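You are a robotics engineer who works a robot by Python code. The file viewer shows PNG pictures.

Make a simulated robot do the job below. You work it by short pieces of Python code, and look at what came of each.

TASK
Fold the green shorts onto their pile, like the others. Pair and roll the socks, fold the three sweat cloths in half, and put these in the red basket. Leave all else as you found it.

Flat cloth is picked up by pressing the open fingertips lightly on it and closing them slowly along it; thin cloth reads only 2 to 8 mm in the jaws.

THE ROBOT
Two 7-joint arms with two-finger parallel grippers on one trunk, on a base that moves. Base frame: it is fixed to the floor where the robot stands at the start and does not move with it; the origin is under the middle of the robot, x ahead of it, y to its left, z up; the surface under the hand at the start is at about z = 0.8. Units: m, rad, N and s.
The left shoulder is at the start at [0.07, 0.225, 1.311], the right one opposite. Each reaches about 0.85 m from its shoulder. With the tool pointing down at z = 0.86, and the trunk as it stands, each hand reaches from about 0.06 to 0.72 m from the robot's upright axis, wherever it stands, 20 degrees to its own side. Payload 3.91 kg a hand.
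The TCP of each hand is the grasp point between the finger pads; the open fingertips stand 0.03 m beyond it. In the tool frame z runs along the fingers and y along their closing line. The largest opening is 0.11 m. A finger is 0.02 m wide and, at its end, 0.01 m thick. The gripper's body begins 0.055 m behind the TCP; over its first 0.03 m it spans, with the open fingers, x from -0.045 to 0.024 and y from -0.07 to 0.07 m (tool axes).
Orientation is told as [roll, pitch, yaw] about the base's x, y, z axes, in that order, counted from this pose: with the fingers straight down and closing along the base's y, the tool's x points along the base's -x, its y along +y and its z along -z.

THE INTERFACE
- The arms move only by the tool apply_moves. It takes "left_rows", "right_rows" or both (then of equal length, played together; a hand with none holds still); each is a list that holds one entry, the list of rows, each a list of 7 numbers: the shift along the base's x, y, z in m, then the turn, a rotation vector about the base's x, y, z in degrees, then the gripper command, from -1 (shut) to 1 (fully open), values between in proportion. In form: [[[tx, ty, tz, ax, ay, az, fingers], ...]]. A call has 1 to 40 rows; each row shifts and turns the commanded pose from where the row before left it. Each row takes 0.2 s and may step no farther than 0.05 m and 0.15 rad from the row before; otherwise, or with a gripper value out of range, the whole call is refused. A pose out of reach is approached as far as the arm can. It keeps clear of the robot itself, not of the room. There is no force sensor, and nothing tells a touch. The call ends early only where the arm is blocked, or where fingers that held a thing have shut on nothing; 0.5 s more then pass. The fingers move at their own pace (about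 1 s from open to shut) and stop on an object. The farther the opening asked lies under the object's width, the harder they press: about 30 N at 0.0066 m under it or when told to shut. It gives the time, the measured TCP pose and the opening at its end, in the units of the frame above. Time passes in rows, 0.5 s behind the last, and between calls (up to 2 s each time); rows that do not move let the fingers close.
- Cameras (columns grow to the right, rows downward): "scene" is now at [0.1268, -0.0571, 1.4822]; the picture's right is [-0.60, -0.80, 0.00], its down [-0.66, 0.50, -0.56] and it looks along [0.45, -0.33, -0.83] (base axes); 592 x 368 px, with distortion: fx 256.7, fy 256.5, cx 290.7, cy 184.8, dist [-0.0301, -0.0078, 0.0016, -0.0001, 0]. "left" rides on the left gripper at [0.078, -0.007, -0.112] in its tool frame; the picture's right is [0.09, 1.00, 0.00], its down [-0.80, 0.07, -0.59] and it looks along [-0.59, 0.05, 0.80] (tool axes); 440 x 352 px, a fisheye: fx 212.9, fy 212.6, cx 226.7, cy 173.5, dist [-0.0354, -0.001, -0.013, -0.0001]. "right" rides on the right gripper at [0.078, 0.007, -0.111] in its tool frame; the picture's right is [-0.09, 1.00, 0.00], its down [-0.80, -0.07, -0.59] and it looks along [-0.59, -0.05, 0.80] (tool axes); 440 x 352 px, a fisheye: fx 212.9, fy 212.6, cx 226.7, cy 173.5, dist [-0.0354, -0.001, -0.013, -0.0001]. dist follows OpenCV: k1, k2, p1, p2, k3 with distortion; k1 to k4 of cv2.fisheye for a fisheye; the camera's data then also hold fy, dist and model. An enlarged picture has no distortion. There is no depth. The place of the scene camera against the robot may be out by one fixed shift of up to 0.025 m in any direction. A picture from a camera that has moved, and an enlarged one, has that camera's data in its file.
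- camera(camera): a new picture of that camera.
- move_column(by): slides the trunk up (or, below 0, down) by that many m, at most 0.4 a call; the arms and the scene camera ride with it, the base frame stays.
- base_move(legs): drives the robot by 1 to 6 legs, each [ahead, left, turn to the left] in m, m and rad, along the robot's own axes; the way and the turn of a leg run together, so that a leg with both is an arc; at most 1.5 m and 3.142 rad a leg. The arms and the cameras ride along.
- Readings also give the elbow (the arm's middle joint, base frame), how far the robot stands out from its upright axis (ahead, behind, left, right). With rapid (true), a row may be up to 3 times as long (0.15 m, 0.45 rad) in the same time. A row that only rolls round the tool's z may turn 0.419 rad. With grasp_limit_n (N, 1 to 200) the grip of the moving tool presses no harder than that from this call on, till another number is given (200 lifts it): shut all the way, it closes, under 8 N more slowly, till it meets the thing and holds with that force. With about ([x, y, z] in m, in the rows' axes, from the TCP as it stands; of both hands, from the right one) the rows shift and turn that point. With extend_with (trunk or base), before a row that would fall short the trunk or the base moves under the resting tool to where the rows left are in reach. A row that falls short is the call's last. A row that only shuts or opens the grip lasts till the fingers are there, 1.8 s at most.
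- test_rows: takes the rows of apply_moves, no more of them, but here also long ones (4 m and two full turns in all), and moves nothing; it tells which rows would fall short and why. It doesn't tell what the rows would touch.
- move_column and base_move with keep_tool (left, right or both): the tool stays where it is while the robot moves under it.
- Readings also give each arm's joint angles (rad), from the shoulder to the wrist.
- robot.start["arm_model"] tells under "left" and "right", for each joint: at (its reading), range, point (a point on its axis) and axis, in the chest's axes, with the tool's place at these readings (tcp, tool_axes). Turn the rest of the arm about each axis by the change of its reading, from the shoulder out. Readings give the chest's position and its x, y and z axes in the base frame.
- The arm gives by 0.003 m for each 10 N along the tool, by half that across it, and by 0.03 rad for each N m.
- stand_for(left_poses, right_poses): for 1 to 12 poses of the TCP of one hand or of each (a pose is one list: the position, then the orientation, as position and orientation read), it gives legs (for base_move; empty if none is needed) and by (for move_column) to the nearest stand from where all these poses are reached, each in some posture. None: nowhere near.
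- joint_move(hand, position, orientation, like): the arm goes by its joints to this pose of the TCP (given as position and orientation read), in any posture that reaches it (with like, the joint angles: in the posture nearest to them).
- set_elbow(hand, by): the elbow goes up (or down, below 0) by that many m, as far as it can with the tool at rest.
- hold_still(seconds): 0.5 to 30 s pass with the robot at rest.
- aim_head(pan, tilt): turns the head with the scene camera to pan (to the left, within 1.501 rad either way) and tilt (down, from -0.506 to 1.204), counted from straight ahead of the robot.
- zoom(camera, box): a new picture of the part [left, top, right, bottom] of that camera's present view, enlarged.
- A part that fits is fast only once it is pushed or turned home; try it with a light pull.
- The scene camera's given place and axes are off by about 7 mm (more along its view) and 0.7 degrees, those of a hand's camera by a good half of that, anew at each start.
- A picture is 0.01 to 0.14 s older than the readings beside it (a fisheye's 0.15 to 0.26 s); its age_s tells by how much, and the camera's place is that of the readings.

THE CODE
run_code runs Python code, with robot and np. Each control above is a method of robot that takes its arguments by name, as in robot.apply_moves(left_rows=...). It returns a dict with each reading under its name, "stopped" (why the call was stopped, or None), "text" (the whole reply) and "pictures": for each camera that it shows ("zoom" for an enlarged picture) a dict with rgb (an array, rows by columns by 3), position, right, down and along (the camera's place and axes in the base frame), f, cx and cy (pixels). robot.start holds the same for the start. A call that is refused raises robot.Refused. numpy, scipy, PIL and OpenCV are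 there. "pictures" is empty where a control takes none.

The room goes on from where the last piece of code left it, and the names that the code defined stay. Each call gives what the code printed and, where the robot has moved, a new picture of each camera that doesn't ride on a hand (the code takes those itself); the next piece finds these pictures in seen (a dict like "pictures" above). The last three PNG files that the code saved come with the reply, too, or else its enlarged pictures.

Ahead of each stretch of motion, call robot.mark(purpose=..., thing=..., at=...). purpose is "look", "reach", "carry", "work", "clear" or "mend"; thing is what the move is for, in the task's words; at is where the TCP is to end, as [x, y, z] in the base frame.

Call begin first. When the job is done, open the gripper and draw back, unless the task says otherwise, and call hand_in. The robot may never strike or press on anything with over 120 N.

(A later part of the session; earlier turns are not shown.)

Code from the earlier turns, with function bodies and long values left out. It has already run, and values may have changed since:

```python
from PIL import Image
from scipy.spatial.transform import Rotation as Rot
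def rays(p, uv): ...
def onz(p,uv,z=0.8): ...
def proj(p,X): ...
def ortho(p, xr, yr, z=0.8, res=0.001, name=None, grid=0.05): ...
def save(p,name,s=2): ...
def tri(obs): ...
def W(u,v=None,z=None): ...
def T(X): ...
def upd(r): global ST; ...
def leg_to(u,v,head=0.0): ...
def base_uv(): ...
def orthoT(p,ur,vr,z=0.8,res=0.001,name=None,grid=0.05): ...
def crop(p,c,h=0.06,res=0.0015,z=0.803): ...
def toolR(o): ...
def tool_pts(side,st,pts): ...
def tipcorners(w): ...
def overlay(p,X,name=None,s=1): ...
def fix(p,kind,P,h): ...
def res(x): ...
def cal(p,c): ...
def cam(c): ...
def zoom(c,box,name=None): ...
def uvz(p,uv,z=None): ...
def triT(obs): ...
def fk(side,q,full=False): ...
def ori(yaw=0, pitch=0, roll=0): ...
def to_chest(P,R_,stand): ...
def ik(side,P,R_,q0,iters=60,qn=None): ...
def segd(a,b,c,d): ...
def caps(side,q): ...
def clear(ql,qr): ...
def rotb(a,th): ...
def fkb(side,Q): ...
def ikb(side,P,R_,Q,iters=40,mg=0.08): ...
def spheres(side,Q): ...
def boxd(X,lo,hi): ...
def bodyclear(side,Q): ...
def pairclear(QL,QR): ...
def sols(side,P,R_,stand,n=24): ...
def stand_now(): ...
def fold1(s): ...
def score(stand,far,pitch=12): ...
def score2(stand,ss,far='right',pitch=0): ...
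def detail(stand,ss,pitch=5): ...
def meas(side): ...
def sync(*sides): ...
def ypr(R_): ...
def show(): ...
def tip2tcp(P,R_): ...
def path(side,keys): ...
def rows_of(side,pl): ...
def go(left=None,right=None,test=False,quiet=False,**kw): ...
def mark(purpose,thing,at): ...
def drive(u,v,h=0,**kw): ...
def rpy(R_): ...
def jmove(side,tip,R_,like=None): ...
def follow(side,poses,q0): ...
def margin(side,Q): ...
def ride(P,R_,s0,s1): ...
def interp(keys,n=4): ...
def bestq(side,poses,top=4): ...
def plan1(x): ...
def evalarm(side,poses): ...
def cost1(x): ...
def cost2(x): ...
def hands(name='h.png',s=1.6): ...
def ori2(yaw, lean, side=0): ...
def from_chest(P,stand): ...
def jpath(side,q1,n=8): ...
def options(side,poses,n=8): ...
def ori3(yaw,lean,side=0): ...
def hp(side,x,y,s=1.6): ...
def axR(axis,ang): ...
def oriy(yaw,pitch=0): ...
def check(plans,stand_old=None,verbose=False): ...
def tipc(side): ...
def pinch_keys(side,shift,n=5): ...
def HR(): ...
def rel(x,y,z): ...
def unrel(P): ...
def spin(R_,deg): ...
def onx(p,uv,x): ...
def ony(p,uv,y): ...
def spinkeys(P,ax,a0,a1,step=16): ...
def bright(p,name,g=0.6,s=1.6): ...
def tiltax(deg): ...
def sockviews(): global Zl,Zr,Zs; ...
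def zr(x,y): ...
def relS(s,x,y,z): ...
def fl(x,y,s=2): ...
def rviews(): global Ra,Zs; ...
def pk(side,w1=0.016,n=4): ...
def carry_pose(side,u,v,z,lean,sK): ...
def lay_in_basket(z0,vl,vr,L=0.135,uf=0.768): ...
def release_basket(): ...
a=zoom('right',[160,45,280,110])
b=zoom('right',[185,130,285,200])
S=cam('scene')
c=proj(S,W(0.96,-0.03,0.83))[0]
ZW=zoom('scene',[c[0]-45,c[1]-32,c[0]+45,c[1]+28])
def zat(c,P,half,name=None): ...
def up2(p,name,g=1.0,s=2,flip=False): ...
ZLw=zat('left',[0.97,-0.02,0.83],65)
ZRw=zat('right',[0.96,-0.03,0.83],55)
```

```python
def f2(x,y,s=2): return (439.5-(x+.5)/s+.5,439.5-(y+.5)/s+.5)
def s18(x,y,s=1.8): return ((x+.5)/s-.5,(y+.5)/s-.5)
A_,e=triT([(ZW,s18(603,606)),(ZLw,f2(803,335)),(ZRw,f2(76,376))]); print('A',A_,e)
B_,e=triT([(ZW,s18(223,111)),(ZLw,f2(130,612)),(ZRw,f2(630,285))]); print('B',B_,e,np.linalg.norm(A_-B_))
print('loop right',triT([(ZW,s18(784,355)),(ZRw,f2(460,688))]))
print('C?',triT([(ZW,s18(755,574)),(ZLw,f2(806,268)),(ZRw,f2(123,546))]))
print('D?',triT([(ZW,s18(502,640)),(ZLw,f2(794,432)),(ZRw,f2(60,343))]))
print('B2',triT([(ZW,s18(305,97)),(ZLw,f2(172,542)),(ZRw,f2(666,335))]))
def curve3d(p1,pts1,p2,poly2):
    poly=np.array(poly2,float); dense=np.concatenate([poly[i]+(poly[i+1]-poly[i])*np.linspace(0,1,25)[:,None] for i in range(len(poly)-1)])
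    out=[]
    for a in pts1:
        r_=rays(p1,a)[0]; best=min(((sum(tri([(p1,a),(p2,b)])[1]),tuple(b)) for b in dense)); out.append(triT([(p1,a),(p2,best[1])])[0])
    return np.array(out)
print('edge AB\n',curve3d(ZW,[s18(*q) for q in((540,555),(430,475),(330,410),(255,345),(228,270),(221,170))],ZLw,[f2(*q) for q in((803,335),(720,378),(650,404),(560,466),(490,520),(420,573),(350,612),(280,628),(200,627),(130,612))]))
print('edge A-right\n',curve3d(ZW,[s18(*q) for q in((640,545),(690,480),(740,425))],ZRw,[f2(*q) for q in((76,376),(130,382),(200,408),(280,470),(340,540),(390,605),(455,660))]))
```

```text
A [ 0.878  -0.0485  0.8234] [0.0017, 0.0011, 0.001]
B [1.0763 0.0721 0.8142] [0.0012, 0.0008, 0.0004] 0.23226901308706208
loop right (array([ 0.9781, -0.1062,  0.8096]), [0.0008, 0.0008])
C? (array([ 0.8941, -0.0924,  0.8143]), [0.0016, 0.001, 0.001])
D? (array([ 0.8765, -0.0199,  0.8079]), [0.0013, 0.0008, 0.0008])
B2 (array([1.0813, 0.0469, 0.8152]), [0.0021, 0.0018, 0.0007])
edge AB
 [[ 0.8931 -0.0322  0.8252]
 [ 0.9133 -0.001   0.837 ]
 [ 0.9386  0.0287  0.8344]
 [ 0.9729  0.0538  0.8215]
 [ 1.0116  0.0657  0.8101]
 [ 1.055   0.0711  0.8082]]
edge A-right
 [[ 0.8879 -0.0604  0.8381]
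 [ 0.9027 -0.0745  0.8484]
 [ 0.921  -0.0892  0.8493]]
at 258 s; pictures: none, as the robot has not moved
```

```python
def Rz(d): return Rot.from_euler('z',d,degrees=True).as_matrix()
RW=Rz(12)@ori3(90,62,0); fw=Rz(12)@np.array([1.,0,0])
dn=RW[:,1]*(1 if RW[2,1]<0 else -1)   # toward the lower finger
def centre_for_lower(P,w): return np.array(P)-dn*w/2   # P: lower pad's tip edge
lowA=np.array([0.893,-0.046,0.8125])
p1=centre_for_lower(lowA-0.045*fw+[0,0,0.004],0.05); p2=centre_for_lower(lowA,0.05); print(dn,p1,p2)
kr=[(8,p1+[-0.02,-0.03,0.04],Rz(10)@ori3(90,52,4),0.05),(4,p1,RW,0.05)]
kl=[(12,[0.80,0.17,0.99],ori3(-90,15,-35),0.05)]
if go(left=kl,right=kr+[(4,p2,None,None)],test=True):
    mark('reach','white sweat cloth',p2-0.03*RW[:,2])
    go(left=kl,right=kr)
    ZRw=zat('right',A_,70); up2(ZRw,'z3.png',1.3,flip=True); ZW=zat('scene',A_,40); bright(ZW,'z1.png',1.2,1.5)
```

```text
[-0.4592 -0.0976 -0.8829] [ 0.8605 -0.0529  0.8386] [ 0.9045 -0.0436  0.8346]
left_rows 16 max step 0.008 m 0.032 rad
right_rows 16 max step 0.023 m 0.086 rad
every row is in reach
left tcp [0.7942 0.1859 1.0139] tip [0.8005 0.1687 0.9901] ypr [-100.4   33.5   18.1] w 0.0512 err [ 0.0005 -0.0013  0.0002] q [1.39, 1.22, -1.8, 1.75, -0.67, 0.28, 0.49]
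right tcp [ 0.8347 -0.0596  0.8523] tip [ 0.8605 -0.0541  0.8381] ypr [102.2  -0.1 -61.8] w 0.0508 err [ 0.0001 -0.0012 -0.0004] q [0.99, 0.25, -2.24, 1.25, 0.54, -0.87, 0.08]
stand [ 0.292 -0.049 -1.233  1.365] t 261.6
at 262 s; pictures: scene, z3.png, z1.png
```

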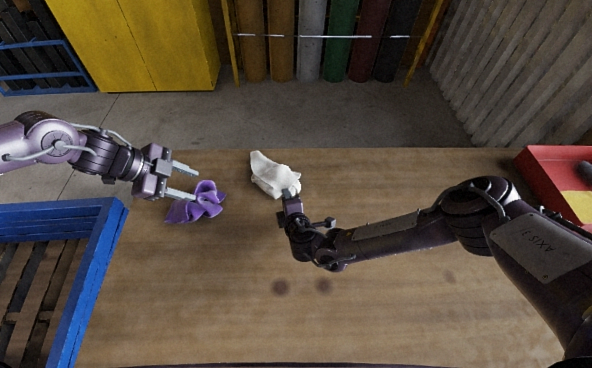

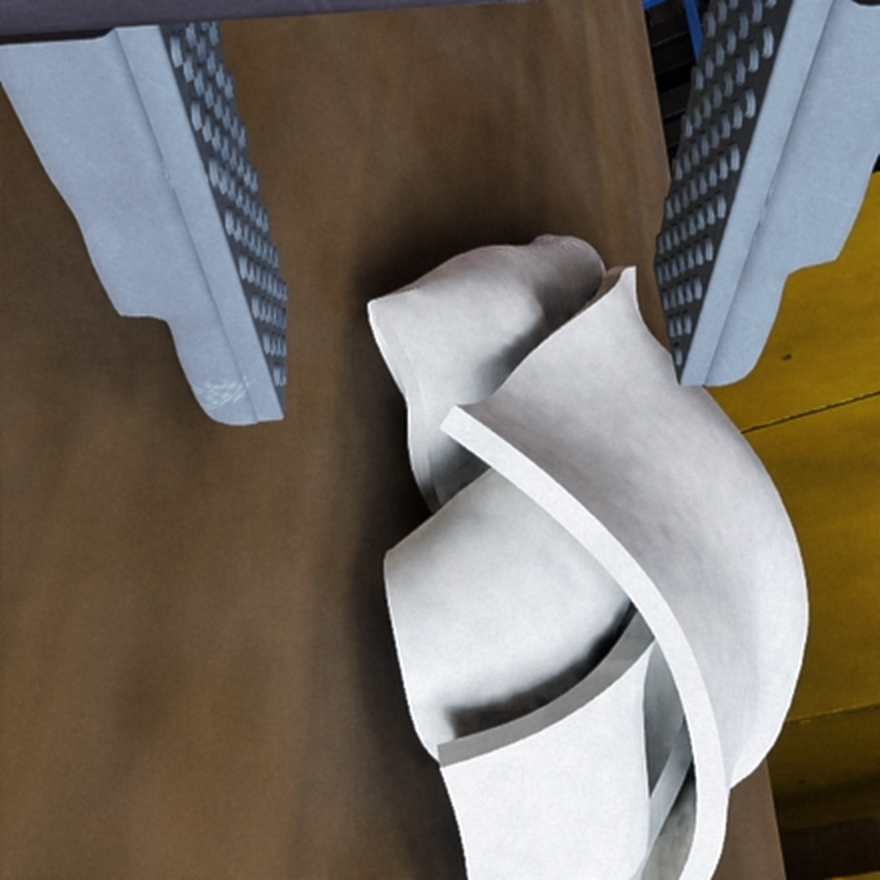

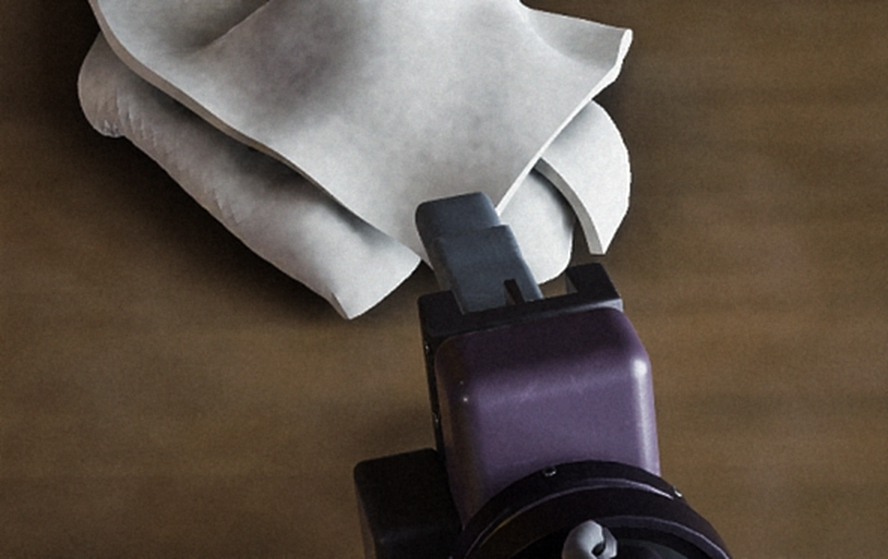

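```python
mark('reach','white sweat cloth',[0.88,-0.049,0.865])
kr=[(4,centre_for_lower([0.884,-0.044,0.8135],0.05),None,None),(2,centre_for_lower([0.896,-0.043,0.826],0.05),None,None),(2,centre_for_lower([0.906,-0.042,0.84],0.05),None,None),
    (3,centre_for_lower([0.909,-0.042,0.846],0.016),None,0.016),(1,centre_for_lower([0.91,-0.042,0.847],0.004),None,0),(1,None,None,0)]
go(right=kr)
ZRw=zat('right',tipc('right'),80); up2(ZRw,'z3.png',1.3,flip=True); ZLw=zat('left',[0.95,0,0.84],70); up2(ZLw,'z2.png',1.2,flip=True)
```

```text
left tcp [0.7941 0.186  1.0139] tip [0.8005 0.1688 0.9901] ypr [-100.4   33.5   18.1] w 0.0512 err [ 0.0005 -0.0012  0.0002] q [1.39, 1.22, -1.8, 1.75, -0.67, 0.28, 0.49]
right tcp [ 0.885  -0.0479  0.8625] tip [ 0.9109 -0.0423  0.8484] ypr [102.2   0.1 -62. ] w 0.0026 err [ 0.     -0.0006 -0.0004] q [0.99, 0.21, -2.12, 1.12, 0.4, -0.77, 0.11]
stand [ 0.292 -0.049 -1.233  1.365] t 264.4
at 264 s; pictures: scene, z3.png, z2.png
```

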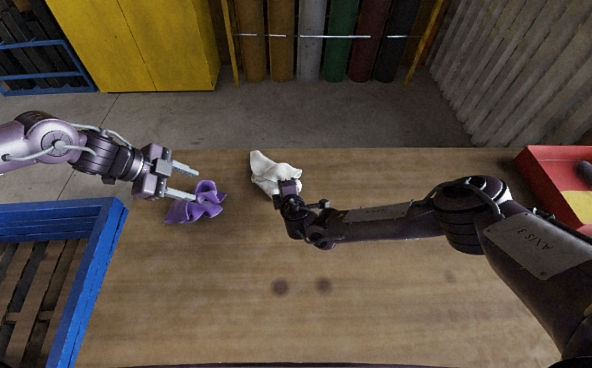

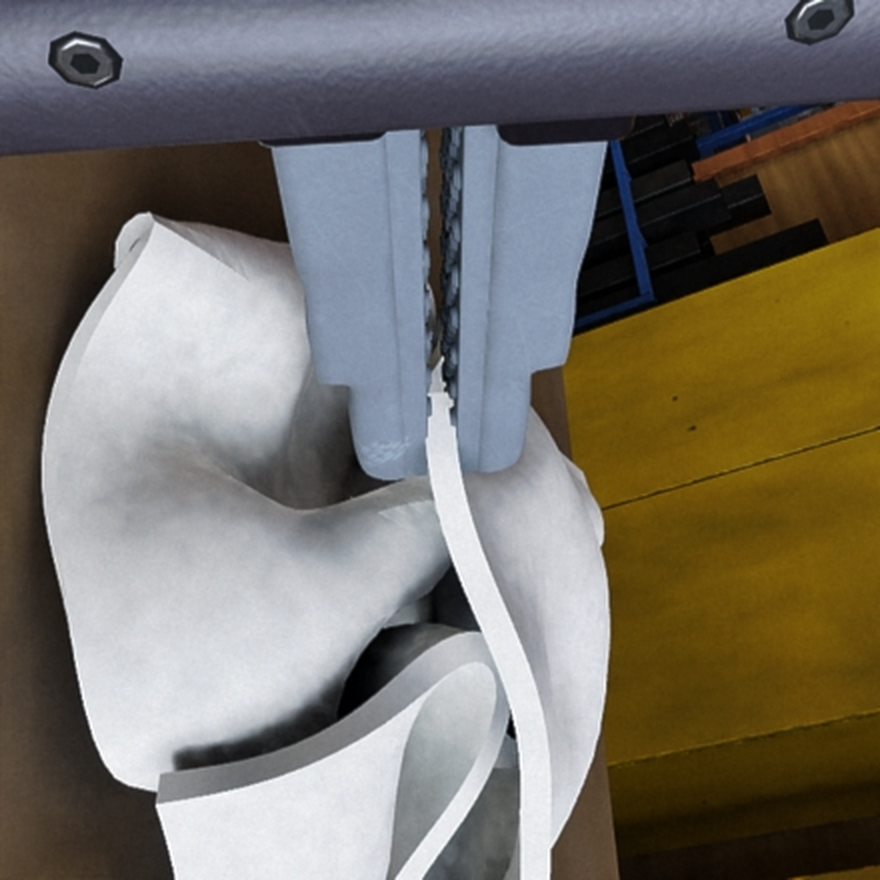

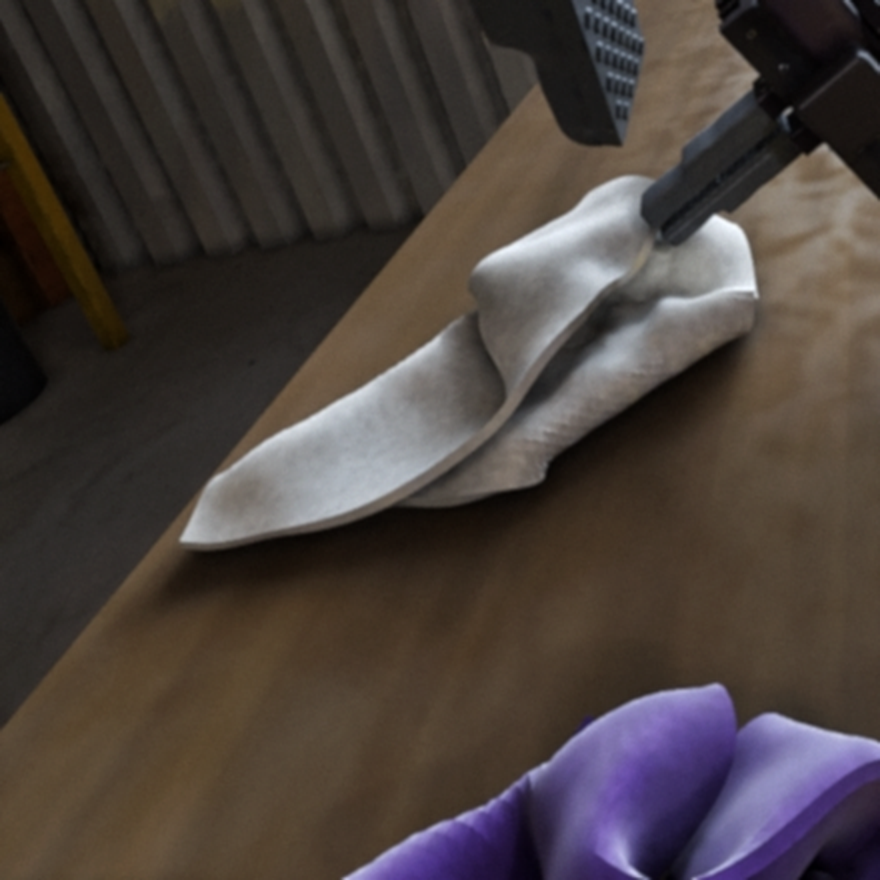

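```python
kr=[(6,[0.90,-0.045,0.97],Rz(8)@ori3(90,50,5),None),(12,[0.80,-0.11,1.21],ori3(90,35,25),None)]
kl=[(18,[0.79,0.10,1.0],ori3(-90,0,-65),0.05)]
if go(left=kl,right=kr,test=True):
    mark('work','white sweat cloth',[0.785,-0.12,1.23])
    go(left=kl,right=kr)
    robot.hold_still(seconds=1.0)
    La,Ra=hands(); ZW=zoom('scene',[220,80,420,280],'z1.png')
```

```text
left_rows 18 max step 0.004 m 0.032 rad
right_rows 18 max step 0.025 m 0.036 rad
every row is in reach
left tcp [0.7904 0.1256 1.0125] tip [0.7902 0.0984 0.9998] ypr [-89.8  64.9  -0.5] w 0.0512 err [ 0.0004 -0.0016 -0.0002] q [1.16, 1.04, -1.7, 1.47, -0.48, 0.86, 0.65]
right tcp [ 0.7851 -0.1242  1.2317] tip [ 0.8009 -0.1117  1.2095] ypr [104.8  20.  -38. ] w 0.0023 err [ 0.0007 -0.0016 -0.0006] q [1.39, 0.87, -1.09, 2.17, -1.28, -0.3, 1.02]
stand [ 0.292 -0.049 -1.233  1.364] t 268.5
at 271 s; pictures: scene, h.png, z1.png
```

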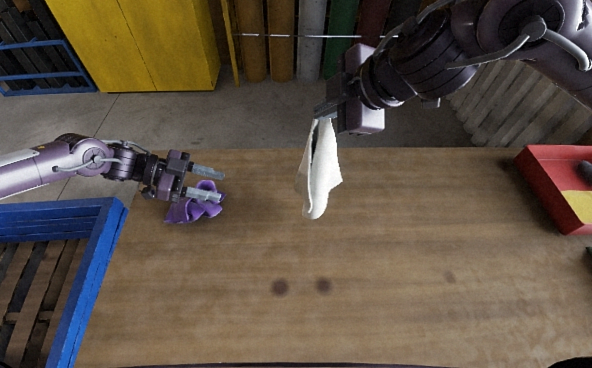

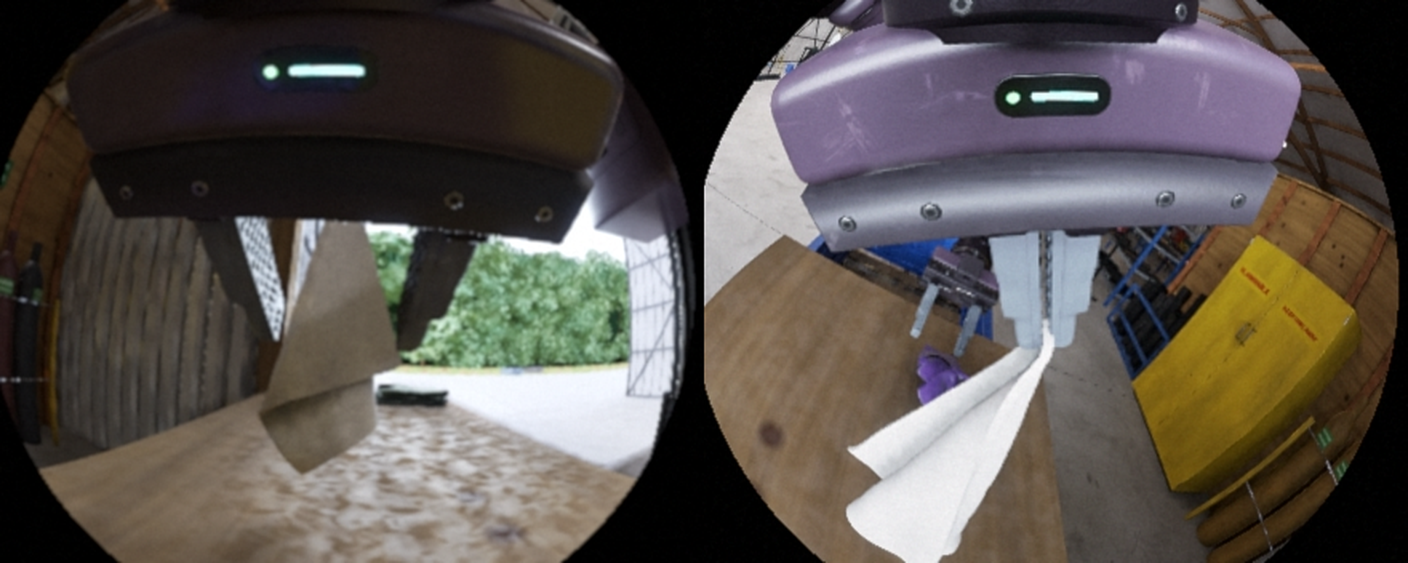

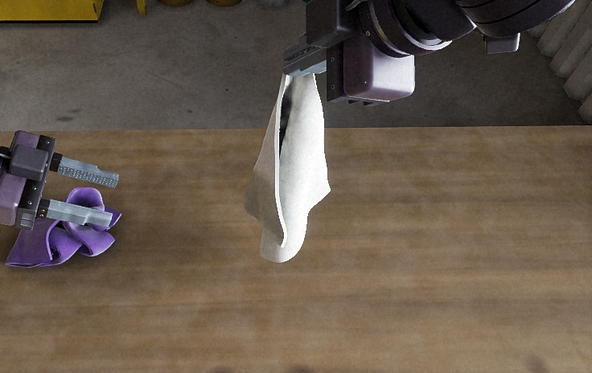

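```python
ZW=zoom('scene',[275,130,365,225]); bright(ZW,'z1.png',1.2,2)
ZLw=zoom('left',[170,45,290,215]); up2(ZLw,'z2.png',0.7,flip=True)
ZRw=zoom('right',[215,0,365,150]); up2(ZRw,'z3.png',1.6,flip=True)
```

```text
at 274 s; pictures: z1.png, z2.png, z3.png
```

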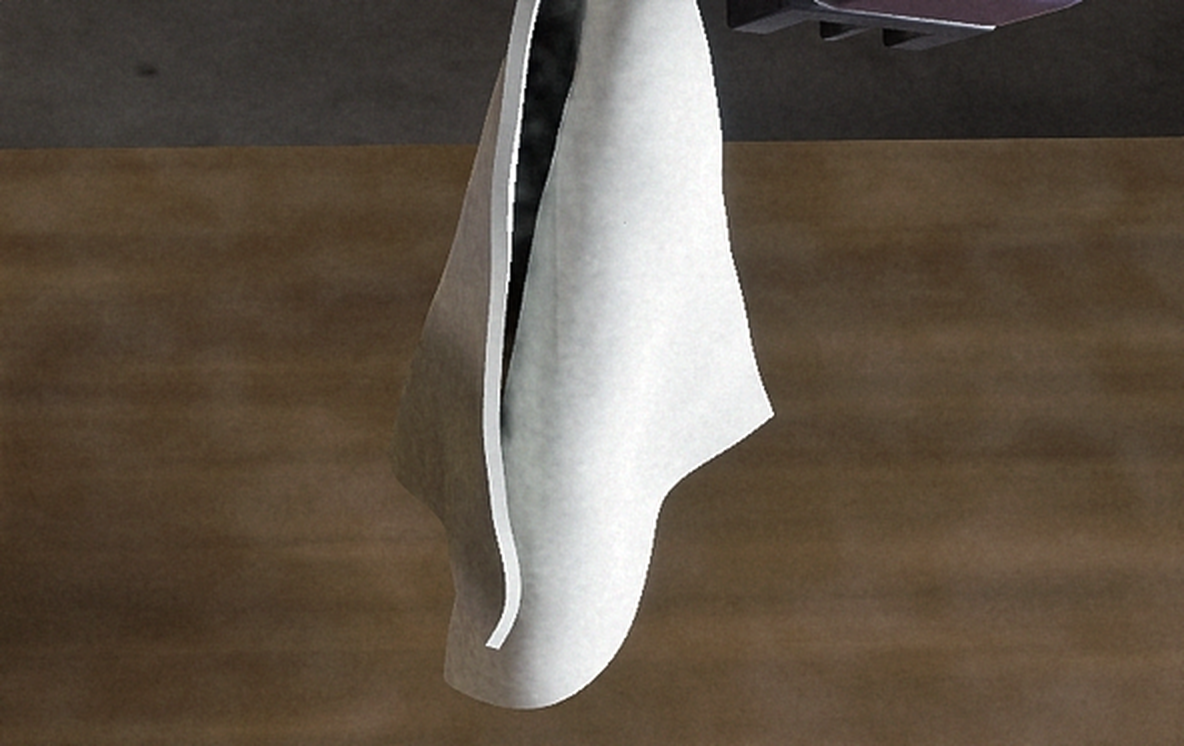

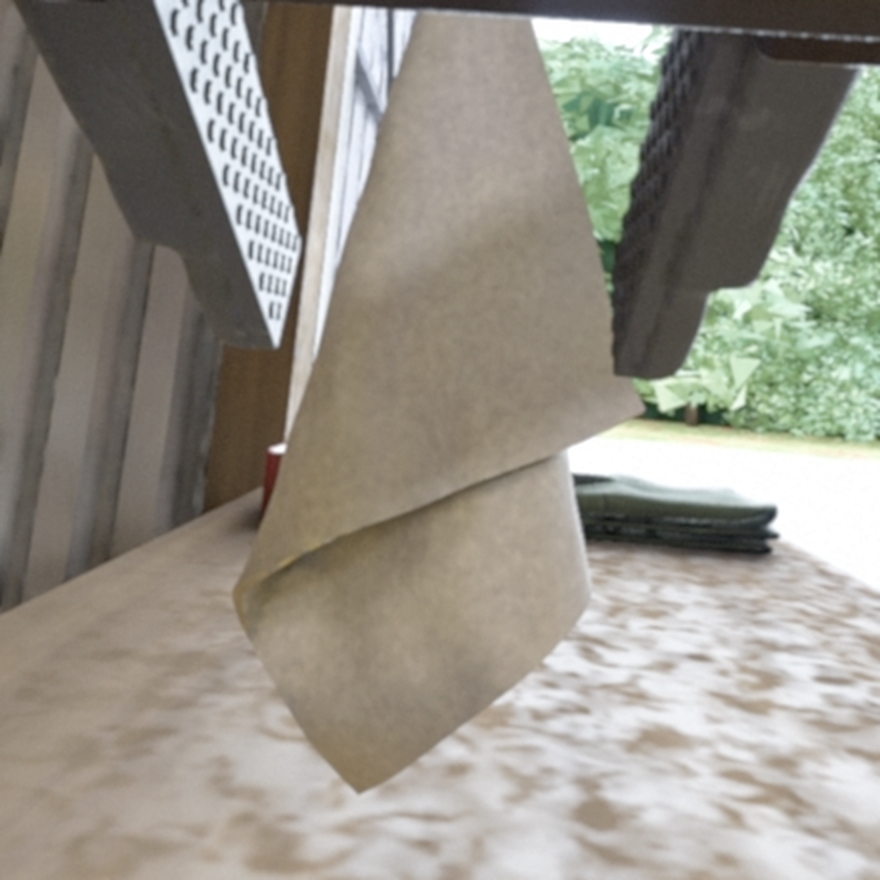

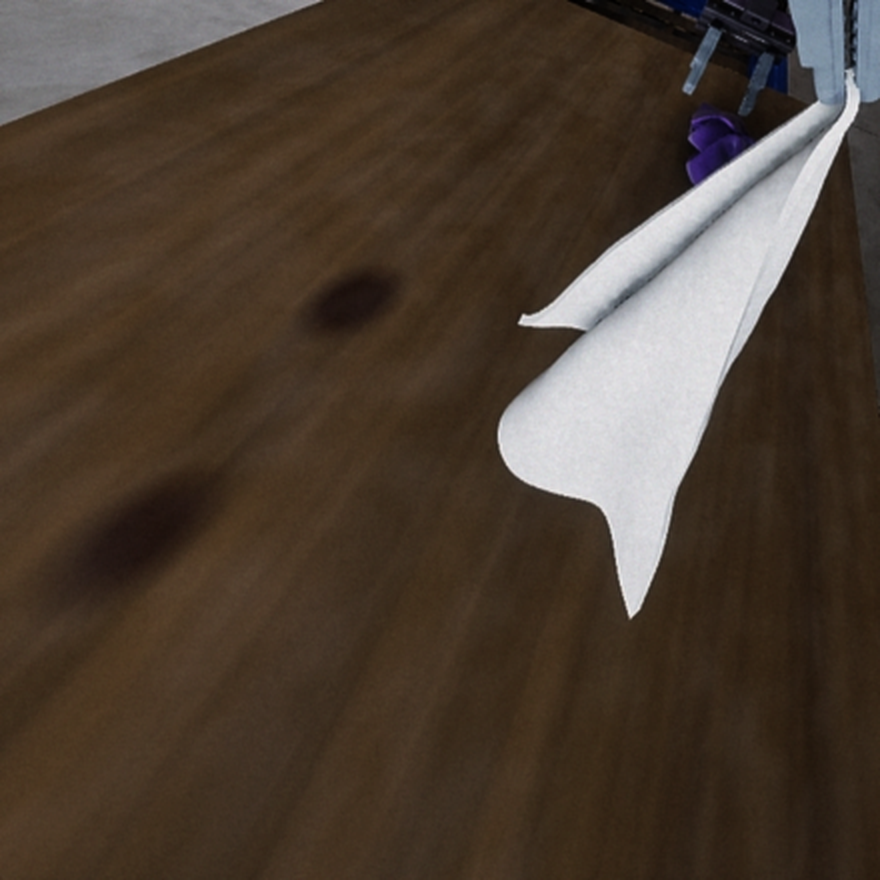

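```python
def s2(x,y): return s18(x,y,2)
B_,e=triT([(ZW,s2(493,646)),(ZLw,f2(644,411)),(ZRw,f2(521,321))]); print('B',B_,e,np.linalg.norm(B_-tipc('right')))
print('C',triT([(ZW,s2(773,414)),(ZRw,f2(633,616))]))
print('edge',curve3d(ZW,[s2(*q) for q in((514,590),(505,520),(492,430),(500,250))],ZRw,[f2(*q) for q in((521,321),(548,306),(580,273),(620,236),(700,178),(820,100))]))
print('lower edge',curve3d(ZLw,[f2(*q) for q in((600,433),(560,455))],ZRw,[f2(*q) for q in((521,325),(555,326),(586,330))]))
print('fold',triT([(ZW,s2(535,708)),(ZLw,f2(590,603)),(ZRw,f2(498,432))]))
print('fold sil',[T(onz(ZLw,[f2(*q)],z)) for q,z in(((570,460),0.95),)], T(La['position']))
for v in(-0.125,): 
    r_=T(rays(ZLw,[f2(568,455),f2(580,530),f2(360,793)])); o=T(ZLw['position']); print(o+r_*((v-o[1])/r_[:,1])[:,None])
```

```text
B [ 0.7282 -0.1057  0.9828] [0.0029, 0.0029, 0.0042] 0.23832887722413196
C (array([ 0.8326, -0.2028,  0.958 ]), [0.0034, 0.0034])
edge [[ 0.7383 -0.1085  0.998 ]
 [ 0.7452 -0.1043  1.0248]
 [ 0.7542 -0.099   1.0562]
 [ 0.7721 -0.0985  1.1106]]
lower edge [[ 0.7413 -0.1066  0.9753]
 [ 0.7557 -0.1016  0.9666]]
fold (array([ 0.7437, -0.1273,  0.9111]), [0.0048, 0.0048, 0.0062])
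fold sil [array([[ 0.7335, -0.3093,  0.95  ]])] [0.7832 0.2484 0.9907]
[[ 0.7507 -0.125   0.9652]
 [ 0.7445 -0.125   0.9383]
 [ 0.8179 -0.125   0.841 ]]
at 274 s; pictures: none, as the robot has not moved
```

```python
RL=ori(-8,80); d=RL[:,2]
gB=np.array([0.754,-0.103,0.987])
kl=[(7,[0.70,0.0,1.0],ori(-45,74),0.04),(6,gB-0.065*d,RL,0.036)]
if go(left=kl+[(4,gB,None,None)],test=True):
    mark('reach','white sweat cloth',gB-0.03*d)
    go(left=kl)
    ZLw=zoom('left',[165,75,295,205]); up2(ZLw,'z2.png',0.9,flip=True); ZRw=zoom('right',[215,0,395,170]); up2(ZRw,'z3.png',1.2,flip=True)
```

```text
left_rows 17 max step 0.026 m 0.114 rad
every row is in reach
left tcp [ 0.6615 -0.0922  1.0039] tip [ 0.6907 -0.0963  0.9987] ypr [-8.8 80.   0.8] w 0.037 err [ 0.0001 -0.0022  0.0004] q [0.06, 0.24, -1.52, 1.75, 1.38, -0.23, 0.07]
right tcp [ 0.7852 -0.1244  1.2317] tip [ 0.8008 -0.1119  1.2094] ypr [104.7  20.2 -37.5] w 0.0023 err [ 0.0008 -0.0017 -0.0006] q [1.39, 0.86, -1.09, 2.15, -1.29, -0.29, 1.03]
stand [ 0.292 -0.049 -1.233  1.364] t 278.6
at 279 s; pictures: scene, z2.png, z3.png
```

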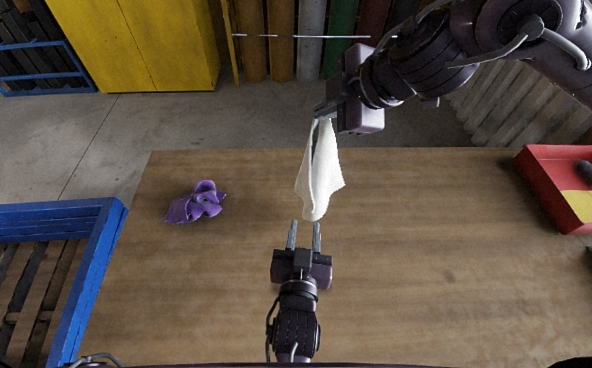

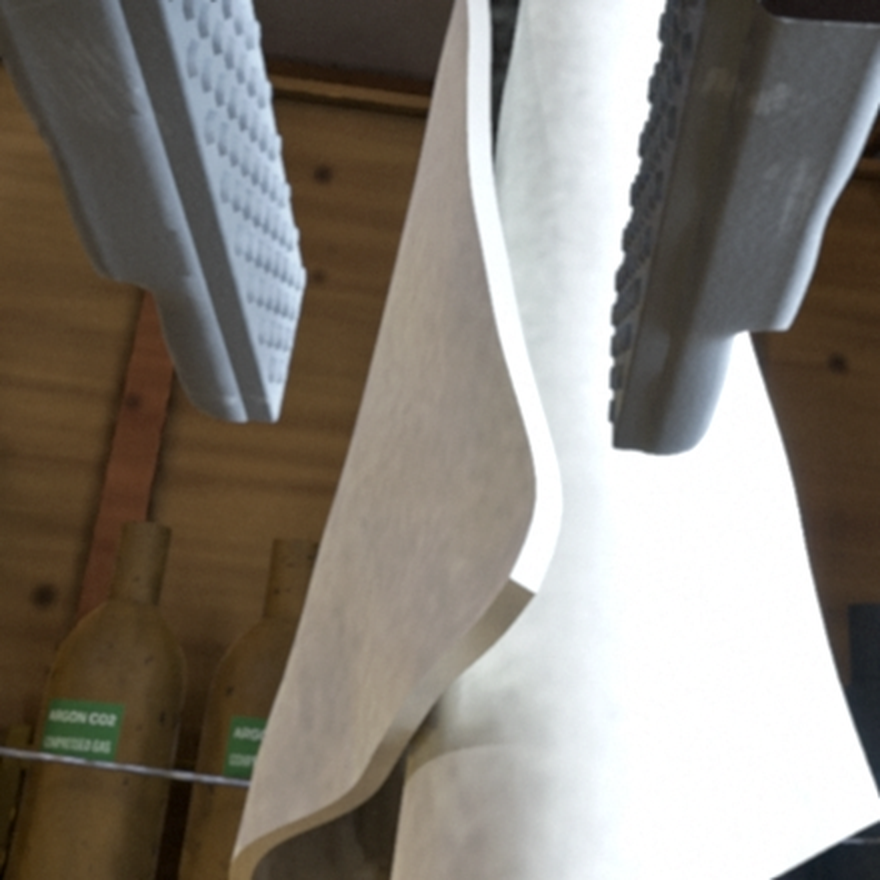

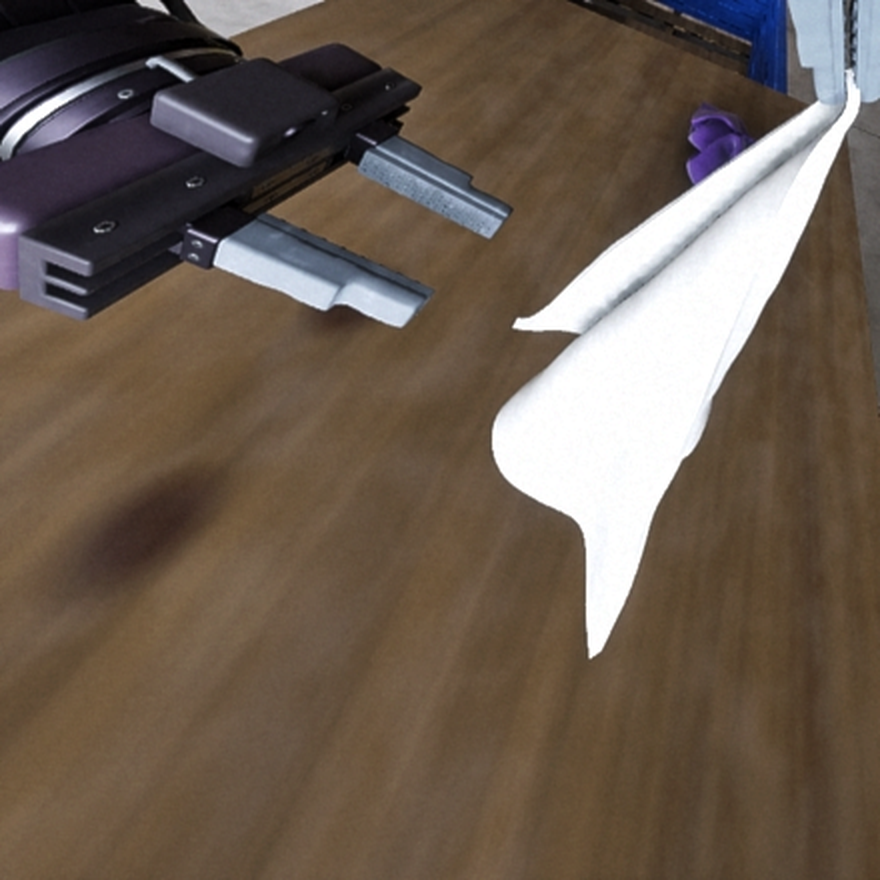

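```python
show()
ph=hands('h.png')
p=cam('scene'); bright(p,'s.png',0.8,2)
```

```text
left tcp [ 0.6615 -0.0922  1.0039] tip [ 0.6907 -0.0963  0.9987] ypr [-8.8 80.   0.8] w 0.037 err [ 0.0001 -0.0022  0.0004] q [0.06, 0.24, -1.52, 1.75, 1.38, -0.23, 0.07]
right tcp [ 0.7852 -0.1244  1.2317] tip [ 0.8008 -0.1119  1.2094] ypr [104.7  20.2 -37.5] w 0.0023 err [ 0.0008 -0.0017 -0.0006] q [1.39, 0.86, -1.09, 2.15, -1.29, -0.29, 1.03]
stand [ 0.292 -0.049 -1.233  1.364] t 278.6
at 281 s; pictures: h.png, s.png
```

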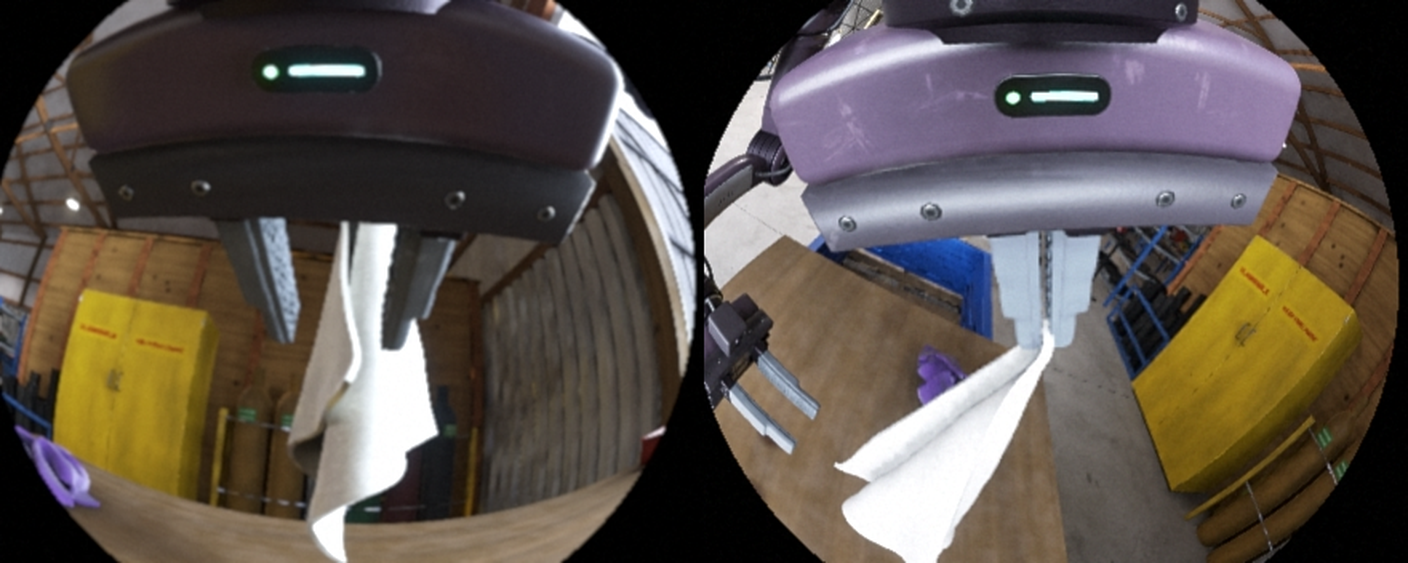

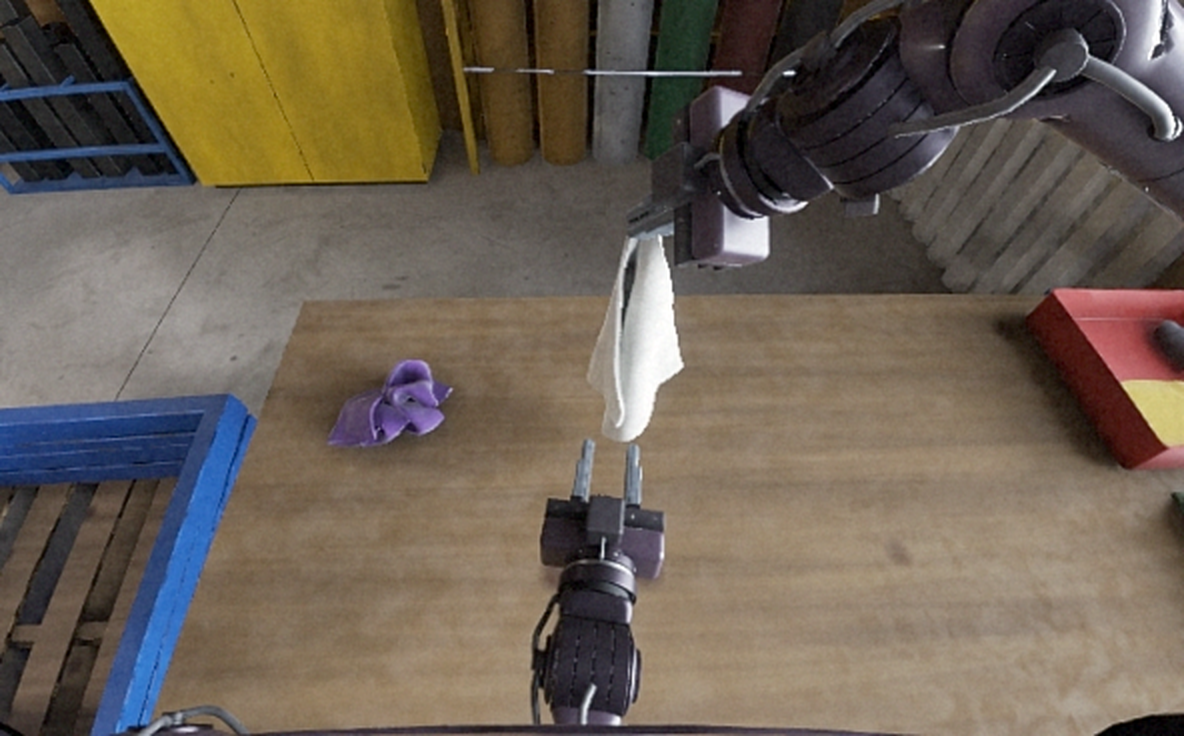

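```python
gB=np.array([0.754,-0.103,0.987])
mark('reach','white sweat cloth',gB)
go(left=[(3,gB,None,None),(1,None,None,0)])
ph=hands('h.png')
p=cam('scene'); bright(p,'s.png',0.8,2)
```

```text
left tcp [ 0.7247 -0.1001  0.9917] tip [ 0.754  -0.1042  0.9865] ypr [-9.5 80.   1.4] w 0.003 err [-0.     -0.0012 -0.0005] q [0.06, 0.18, -1.31, 1.64, 1.16, -0.23, 0.13]
right tcp [ 0.7848 -0.1259  1.2318] tip [ 0.8004 -0.1133  1.2095] ypr [104.7  20.2 -37.5] w 0.0023 err [ 0.0004 -0.0032 -0.0005] q [1.39, 0.86, -1.09, 2.15, -1.29, -0.29, 1.02]
stand [ 0.292 -0.049 -1.233  1.364] t 283.4
at 284 s; pictures: scene, h.png, s.png
```

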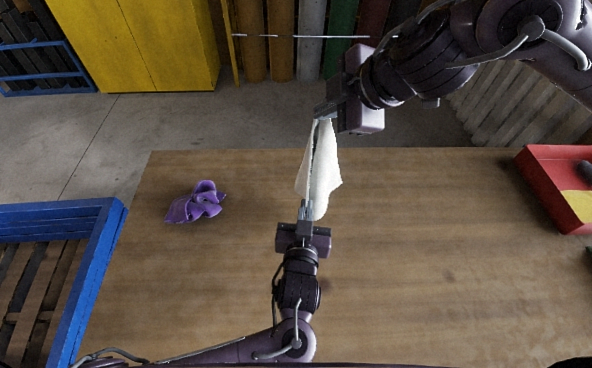

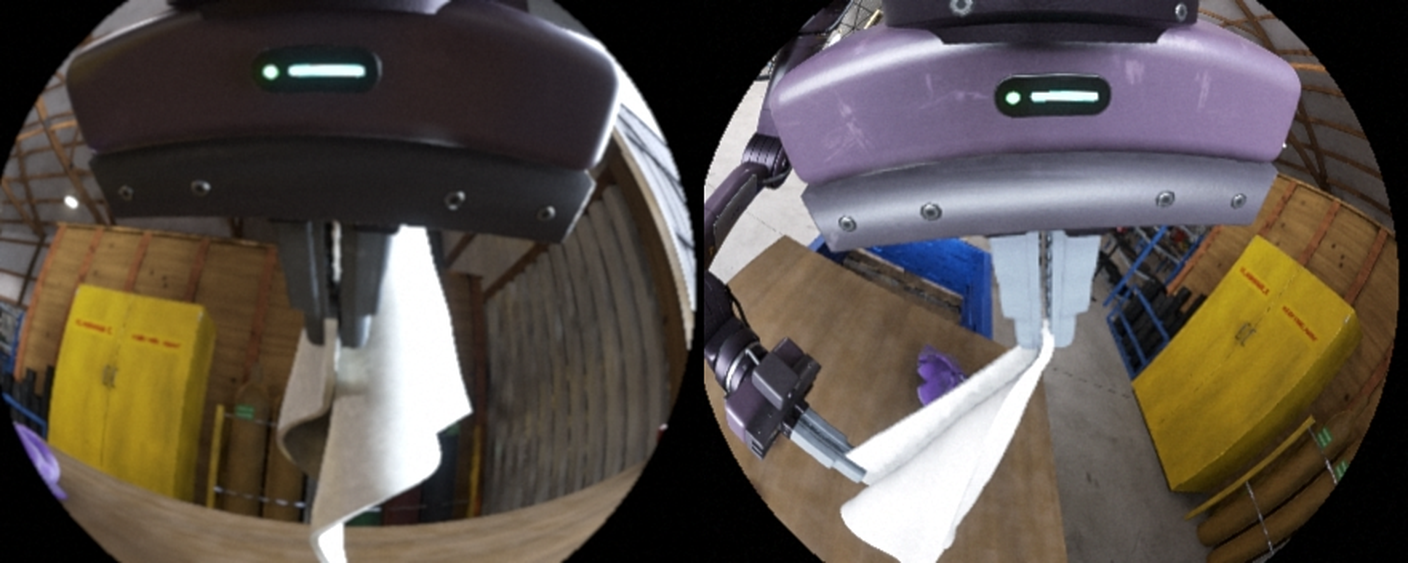

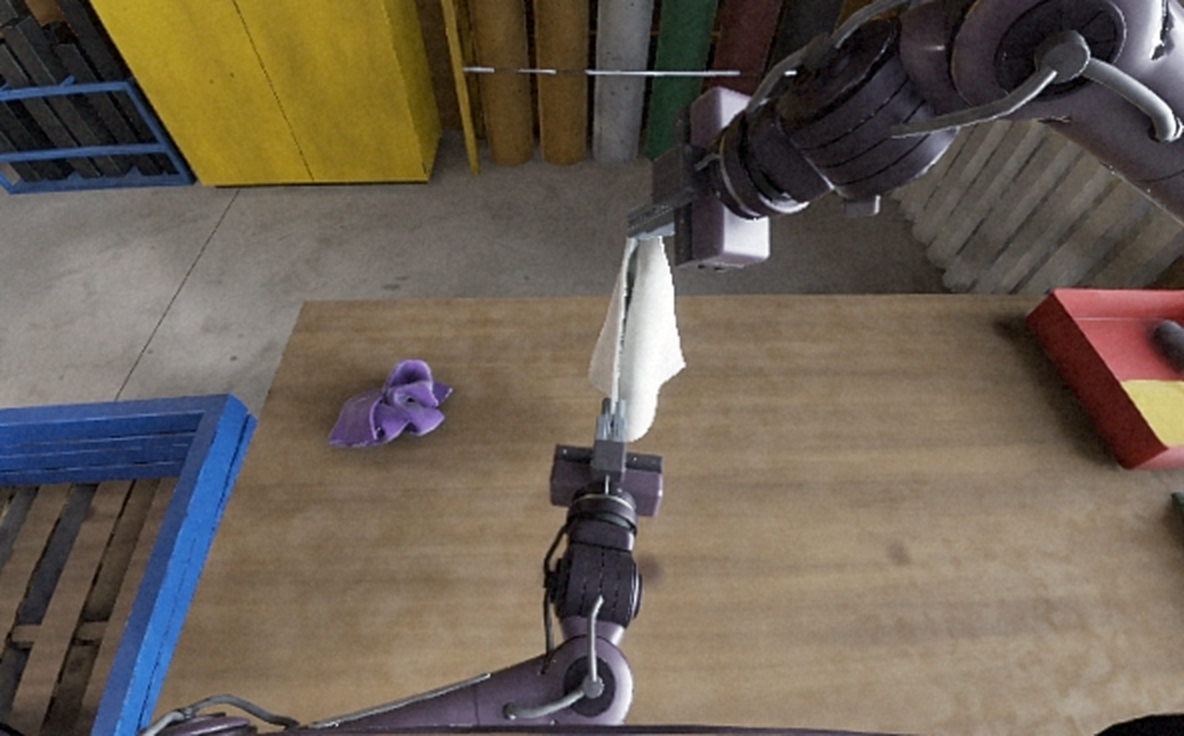

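```python
s0=tuple(stand_now())
print(s0)
def sprk(side,vm,half,uS,zS,lean,sl):
    pass
L0=tipc('left'); R0=tipc('right'); print(L0,R0,np.linalg.norm(L0-R0))
vm=-0.09; hf=0.116
for lean_end in (40,50,60):
  for uend in (0.62,0.66):
    print(lean_end,uend)
    check({'left':[([0.82,-0.02,1.04],ori3(-45,55,-15),s0),([0.90,vm+hf,1.13],ori3(-90,30,-10),s0),([0.86,vm+hf,1.0],ori3(-90,35,-10),s0),([uend,vm+hf,0.815],ori3(-90,lean_end,-10),s0),([uend-0.04,vm+hf+0.01,0.83],ori3(-90,lean_end,-10),s0)],
       'right':[([0.85,-0.17,1.19],ori3(90,32,25),s0),([0.90,vm-hf,1.13],ori3(90,30,25),s0),([0.86,vm-hf,1.0],ori3(90,35,25),s0),([uend,vm-hf,0.815],ori3(90,lean_end,25),s0),([uend-0.04,vm-hf-0.01,0.83],ori3(90,lean_end,25),s0)]})
```

```text
(np.float64(0.29201040191653976), np.float64(-0.0494291935250913), np.float64(-1.2325085310031898), 1.3644)
[ 0.754 -0.103  0.987] [ 0.8  -0.11  1.21] 0.22780254607883552
40 0.62
   left err 0.000 margin 0.03 body -0.020 [ 0.    0.79 -1.53  1.96  0.91 -0.71 -0.85]   right err 0.000 margin 0.25 body 0.118 [ 0.26  1.17 -1.7   1.97  0.53 -0.27 -0.38] pair 0.165
40 0.66
   left err 0.000 margin 0.03 body -0.020 [ 0.03  0.79 -1.41  1.94  0.75 -0.75 -0.77]   right err 0.000 margin 0.25 body 0.118 [ 0.33  1.15 -1.65  1.94  0.41 -0.28 -0.3 ] pair 0.165
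50 0.62
   left err 0.000 margin 0.03 body -0.020 [-0.01  0.72 -1.61  1.85  1.12 -0.51 -0.93]   right err 0.000 margin 0.25 body 0.118 [ 0.18  1.09 -1.73  1.87  0.77 -0.15 -0.52] pair 0.165
50 0.66
   left err 0.000 margin 0.03 body -0.020 [ 0.04  0.73 -1.53  1.84  1.   -0.56 -0.88]   right err 0.000 margin 0.25 body 0.118 [ 0.25  1.08 -1.69  1.85  0.67 -0.18 -0.46] pair 0.165
60 0.62
   left err 0.000 margin 0.03 body -0.020 [-0.04  0.64 -1.65  1.69  1.26 -0.32 -0.94]   right err 0.000 margin 0.25 body 0.118 [ 0.11  1.   -1.75  1.74  0.97 -0.02 -0.6 ] pair 0.165
60 0.66
   left err 0.000 margin 0.03 body -0.020 [ 0.01  0.65 -1.59  1.69  1.16 -0.37 -0.91]   right err 0.000 margin 0.25 body 0.118 [ 0.18  0.99 -1.7   1.73  0.88 -0.05 -0.56] pair 0.165
at 284 s; pictures: none, as the robot has not moved
```

```python
kL=[(6,[0.80,-0.05,1.01],ori3(-40,62,-18),None),(11,[0.90,vm+hf,1.13],ori3(-90,30,-12),None)]
kR=[(6,[0.83,-0.14,1.21],ori3(90,34,25),None),(11,[0.90,vm-hf,1.13],ori3(90,30,28),None)]
pl=path('left',kL); pr=path('right',kR)
for a,b in zip(pl,pr):
    ta=a[0]+.03*a[1][:,2]; tb=b[0]+.03*b[1][:,2]; d=(tb-ta); n=np.linalg.norm(d)
    print(ta.round(3),tb.round(3),round(n,3),(a[1].T@d/n).round(2),(b[1].T@-d/n).round(2))
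go(left=kL,right=kR,test=True)
o=check({'left':[(k[1],k[2],s0) for k in kL]},verbose=True)
print(margin('left',o['left'][:,None]).round(2).ravel(), bodyclear('left',o['left']).round(3))
```

```text
[ 0.761 -0.094  0.989] [ 0.805 -0.115  1.21 ] 0.226 [-1.    0.03 -0.01] [0.21 0.72 0.67]
[ 0.769 -0.084  0.992] [ 0.809 -0.12   1.21 ] 0.225 [-1.    0.07 -0.04] [0.15 0.7  0.7 ]
[ 0.776 -0.075  0.995] [ 0.814 -0.124  1.21 ] 0.223 [-0.99  0.1  -0.08] [0.09 0.68 0.72]
[ 0.784 -0.066  1.   ] [ 0.819 -0.129  1.21 ] 0.222 [-0.99  0.13 -0.11] [0.04 0.66 0.75]
[ 0.792 -0.058  1.005] [ 0.825 -0.135  1.21 ] 0.222 [-0.98  0.16 -0.14] [-0.02  0.64  0.77]
[ 0.8  -0.05  1.01] [ 0.83 -0.14  1.21] 0.221 [-0.97  0.19 -0.16] [-0.08  0.62  0.78]
[ 0.808 -0.042  1.016] [ 0.836 -0.145  1.209] 0.221 [-0.97  0.18 -0.18] [-0.14  0.59  0.8 ]
[ 0.817 -0.035  1.023] [ 0.841 -0.151  1.207] 0.219 [-0.97  0.17 -0.18] [-0.2   0.55  0.81]
[ 0.825 -0.027  1.031] [ 0.847 -0.157  1.203] 0.216 [-0.97  0.15 -0.18] [-0.27  0.52  0.81]
[ 0.834 -0.02   1.041] [ 0.853 -0.162  1.197] 0.213 [-0.98  0.13 -0.17] [-0.35  0.47  0.81]
[ 0.843 -0.013  1.051] [ 0.859 -0.168  1.19 ] 0.21 [-0.98  0.11 -0.14] [-0.43  0.42  0.8 ]
[ 0.852 -0.006  1.062] [ 0.866 -0.174  1.182] 0.208 [-0.99  0.08 -0.1 ] [-0.52  0.36  0.77]
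[0.861 0.001 1.074] [ 0.872 -0.18   1.173] 0.207 [-1.    0.06 -0.05] [-0.61  0.3   0.74]
[0.871 0.008 1.087] [ 0.879 -0.187  1.164] 0.209 [-1.    0.03  0.01] [-0.69  0.22  0.69]
[0.88  0.014 1.1  ] [ 0.886 -0.193  1.153] 0.214 [-1.    0.01  0.07] [-0.77  0.15  0.62]
[0.89  0.02  1.115] [ 0.893 -0.199  1.142] 0.221 [-0.99  0.    0.14] [-0.83  0.07  0.55]
[0.9   0.026 1.13 ] [ 0.9   -0.206  1.13 ] 0.232 [-0.98  0.    0.21] [-0.88  0.    0.47]
left_rows 17 max step 0.020 m 0.116 rad
right_rows 17 max step 0.015 m 0.008 rad
every row is in reach
   left err 0.000 margin 0.03 body 0.053 [ 1.21  0.58 -1.01  1.64 -1.42 -0.57  0.77]
[[ 0.07  0.19 -1.3   1.64  1.15 -0.24  0.13]
 [ 0.29  0.6  -1.18  1.99  0.58 -0.77 -0.06]
 [ 1.21  0.58 -1.01  1.64 -1.42 -0.57  0.77]]

[0.31 0.39 0.47 0.58 0.57 0.52 0.46 0.48 0.36 0.03 0.04] [0.053 0.064 0.074 0.082 0.086 0.091 0.107 0.102 0.087 0.088 0.1  ]
at 284 s; pictures: scene
```

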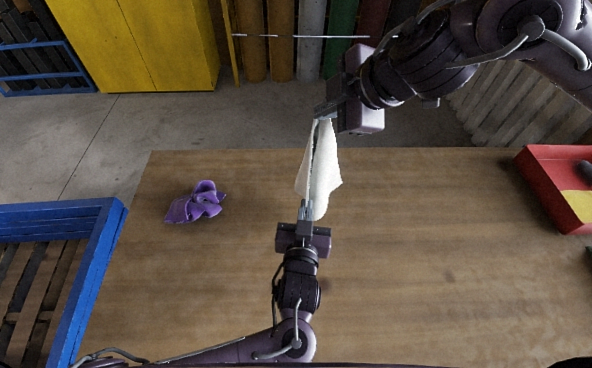

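```python
mark('work','white sweat cloth',[0.90,vm+hf,1.13])
go(left=kL,right=kR)
ph=hands('h.png')
p=cam('scene'); bright(p,'s.png',0.9,2)
```

```text
left tcp [0.8863 0.0282 1.1556] tip [0.9009 0.0219 1.1301] ypr [-96.   10.6  30.3] w 0.0026 err [ 0.001  -0.004   0.0002] q [1.19, 0.56, -0.97, 1.66, -1.46, -0.6, 0.8]
right tcp [ 0.8875 -0.2203  1.1515] tip [ 0.9008 -0.2059  1.1288] ypr [105.5  24.4 -33.7] w 0.0023 err [ 0.0007 -0.0002 -0.0014] q [1.22, 0.96, -1.13, 1.71, -1.04, -0.06, 0.48]
stand [ 0.292 -0.049 -1.233  1.364] t 288.1
at 289 s; pictures: scene, h.png, s.png
```

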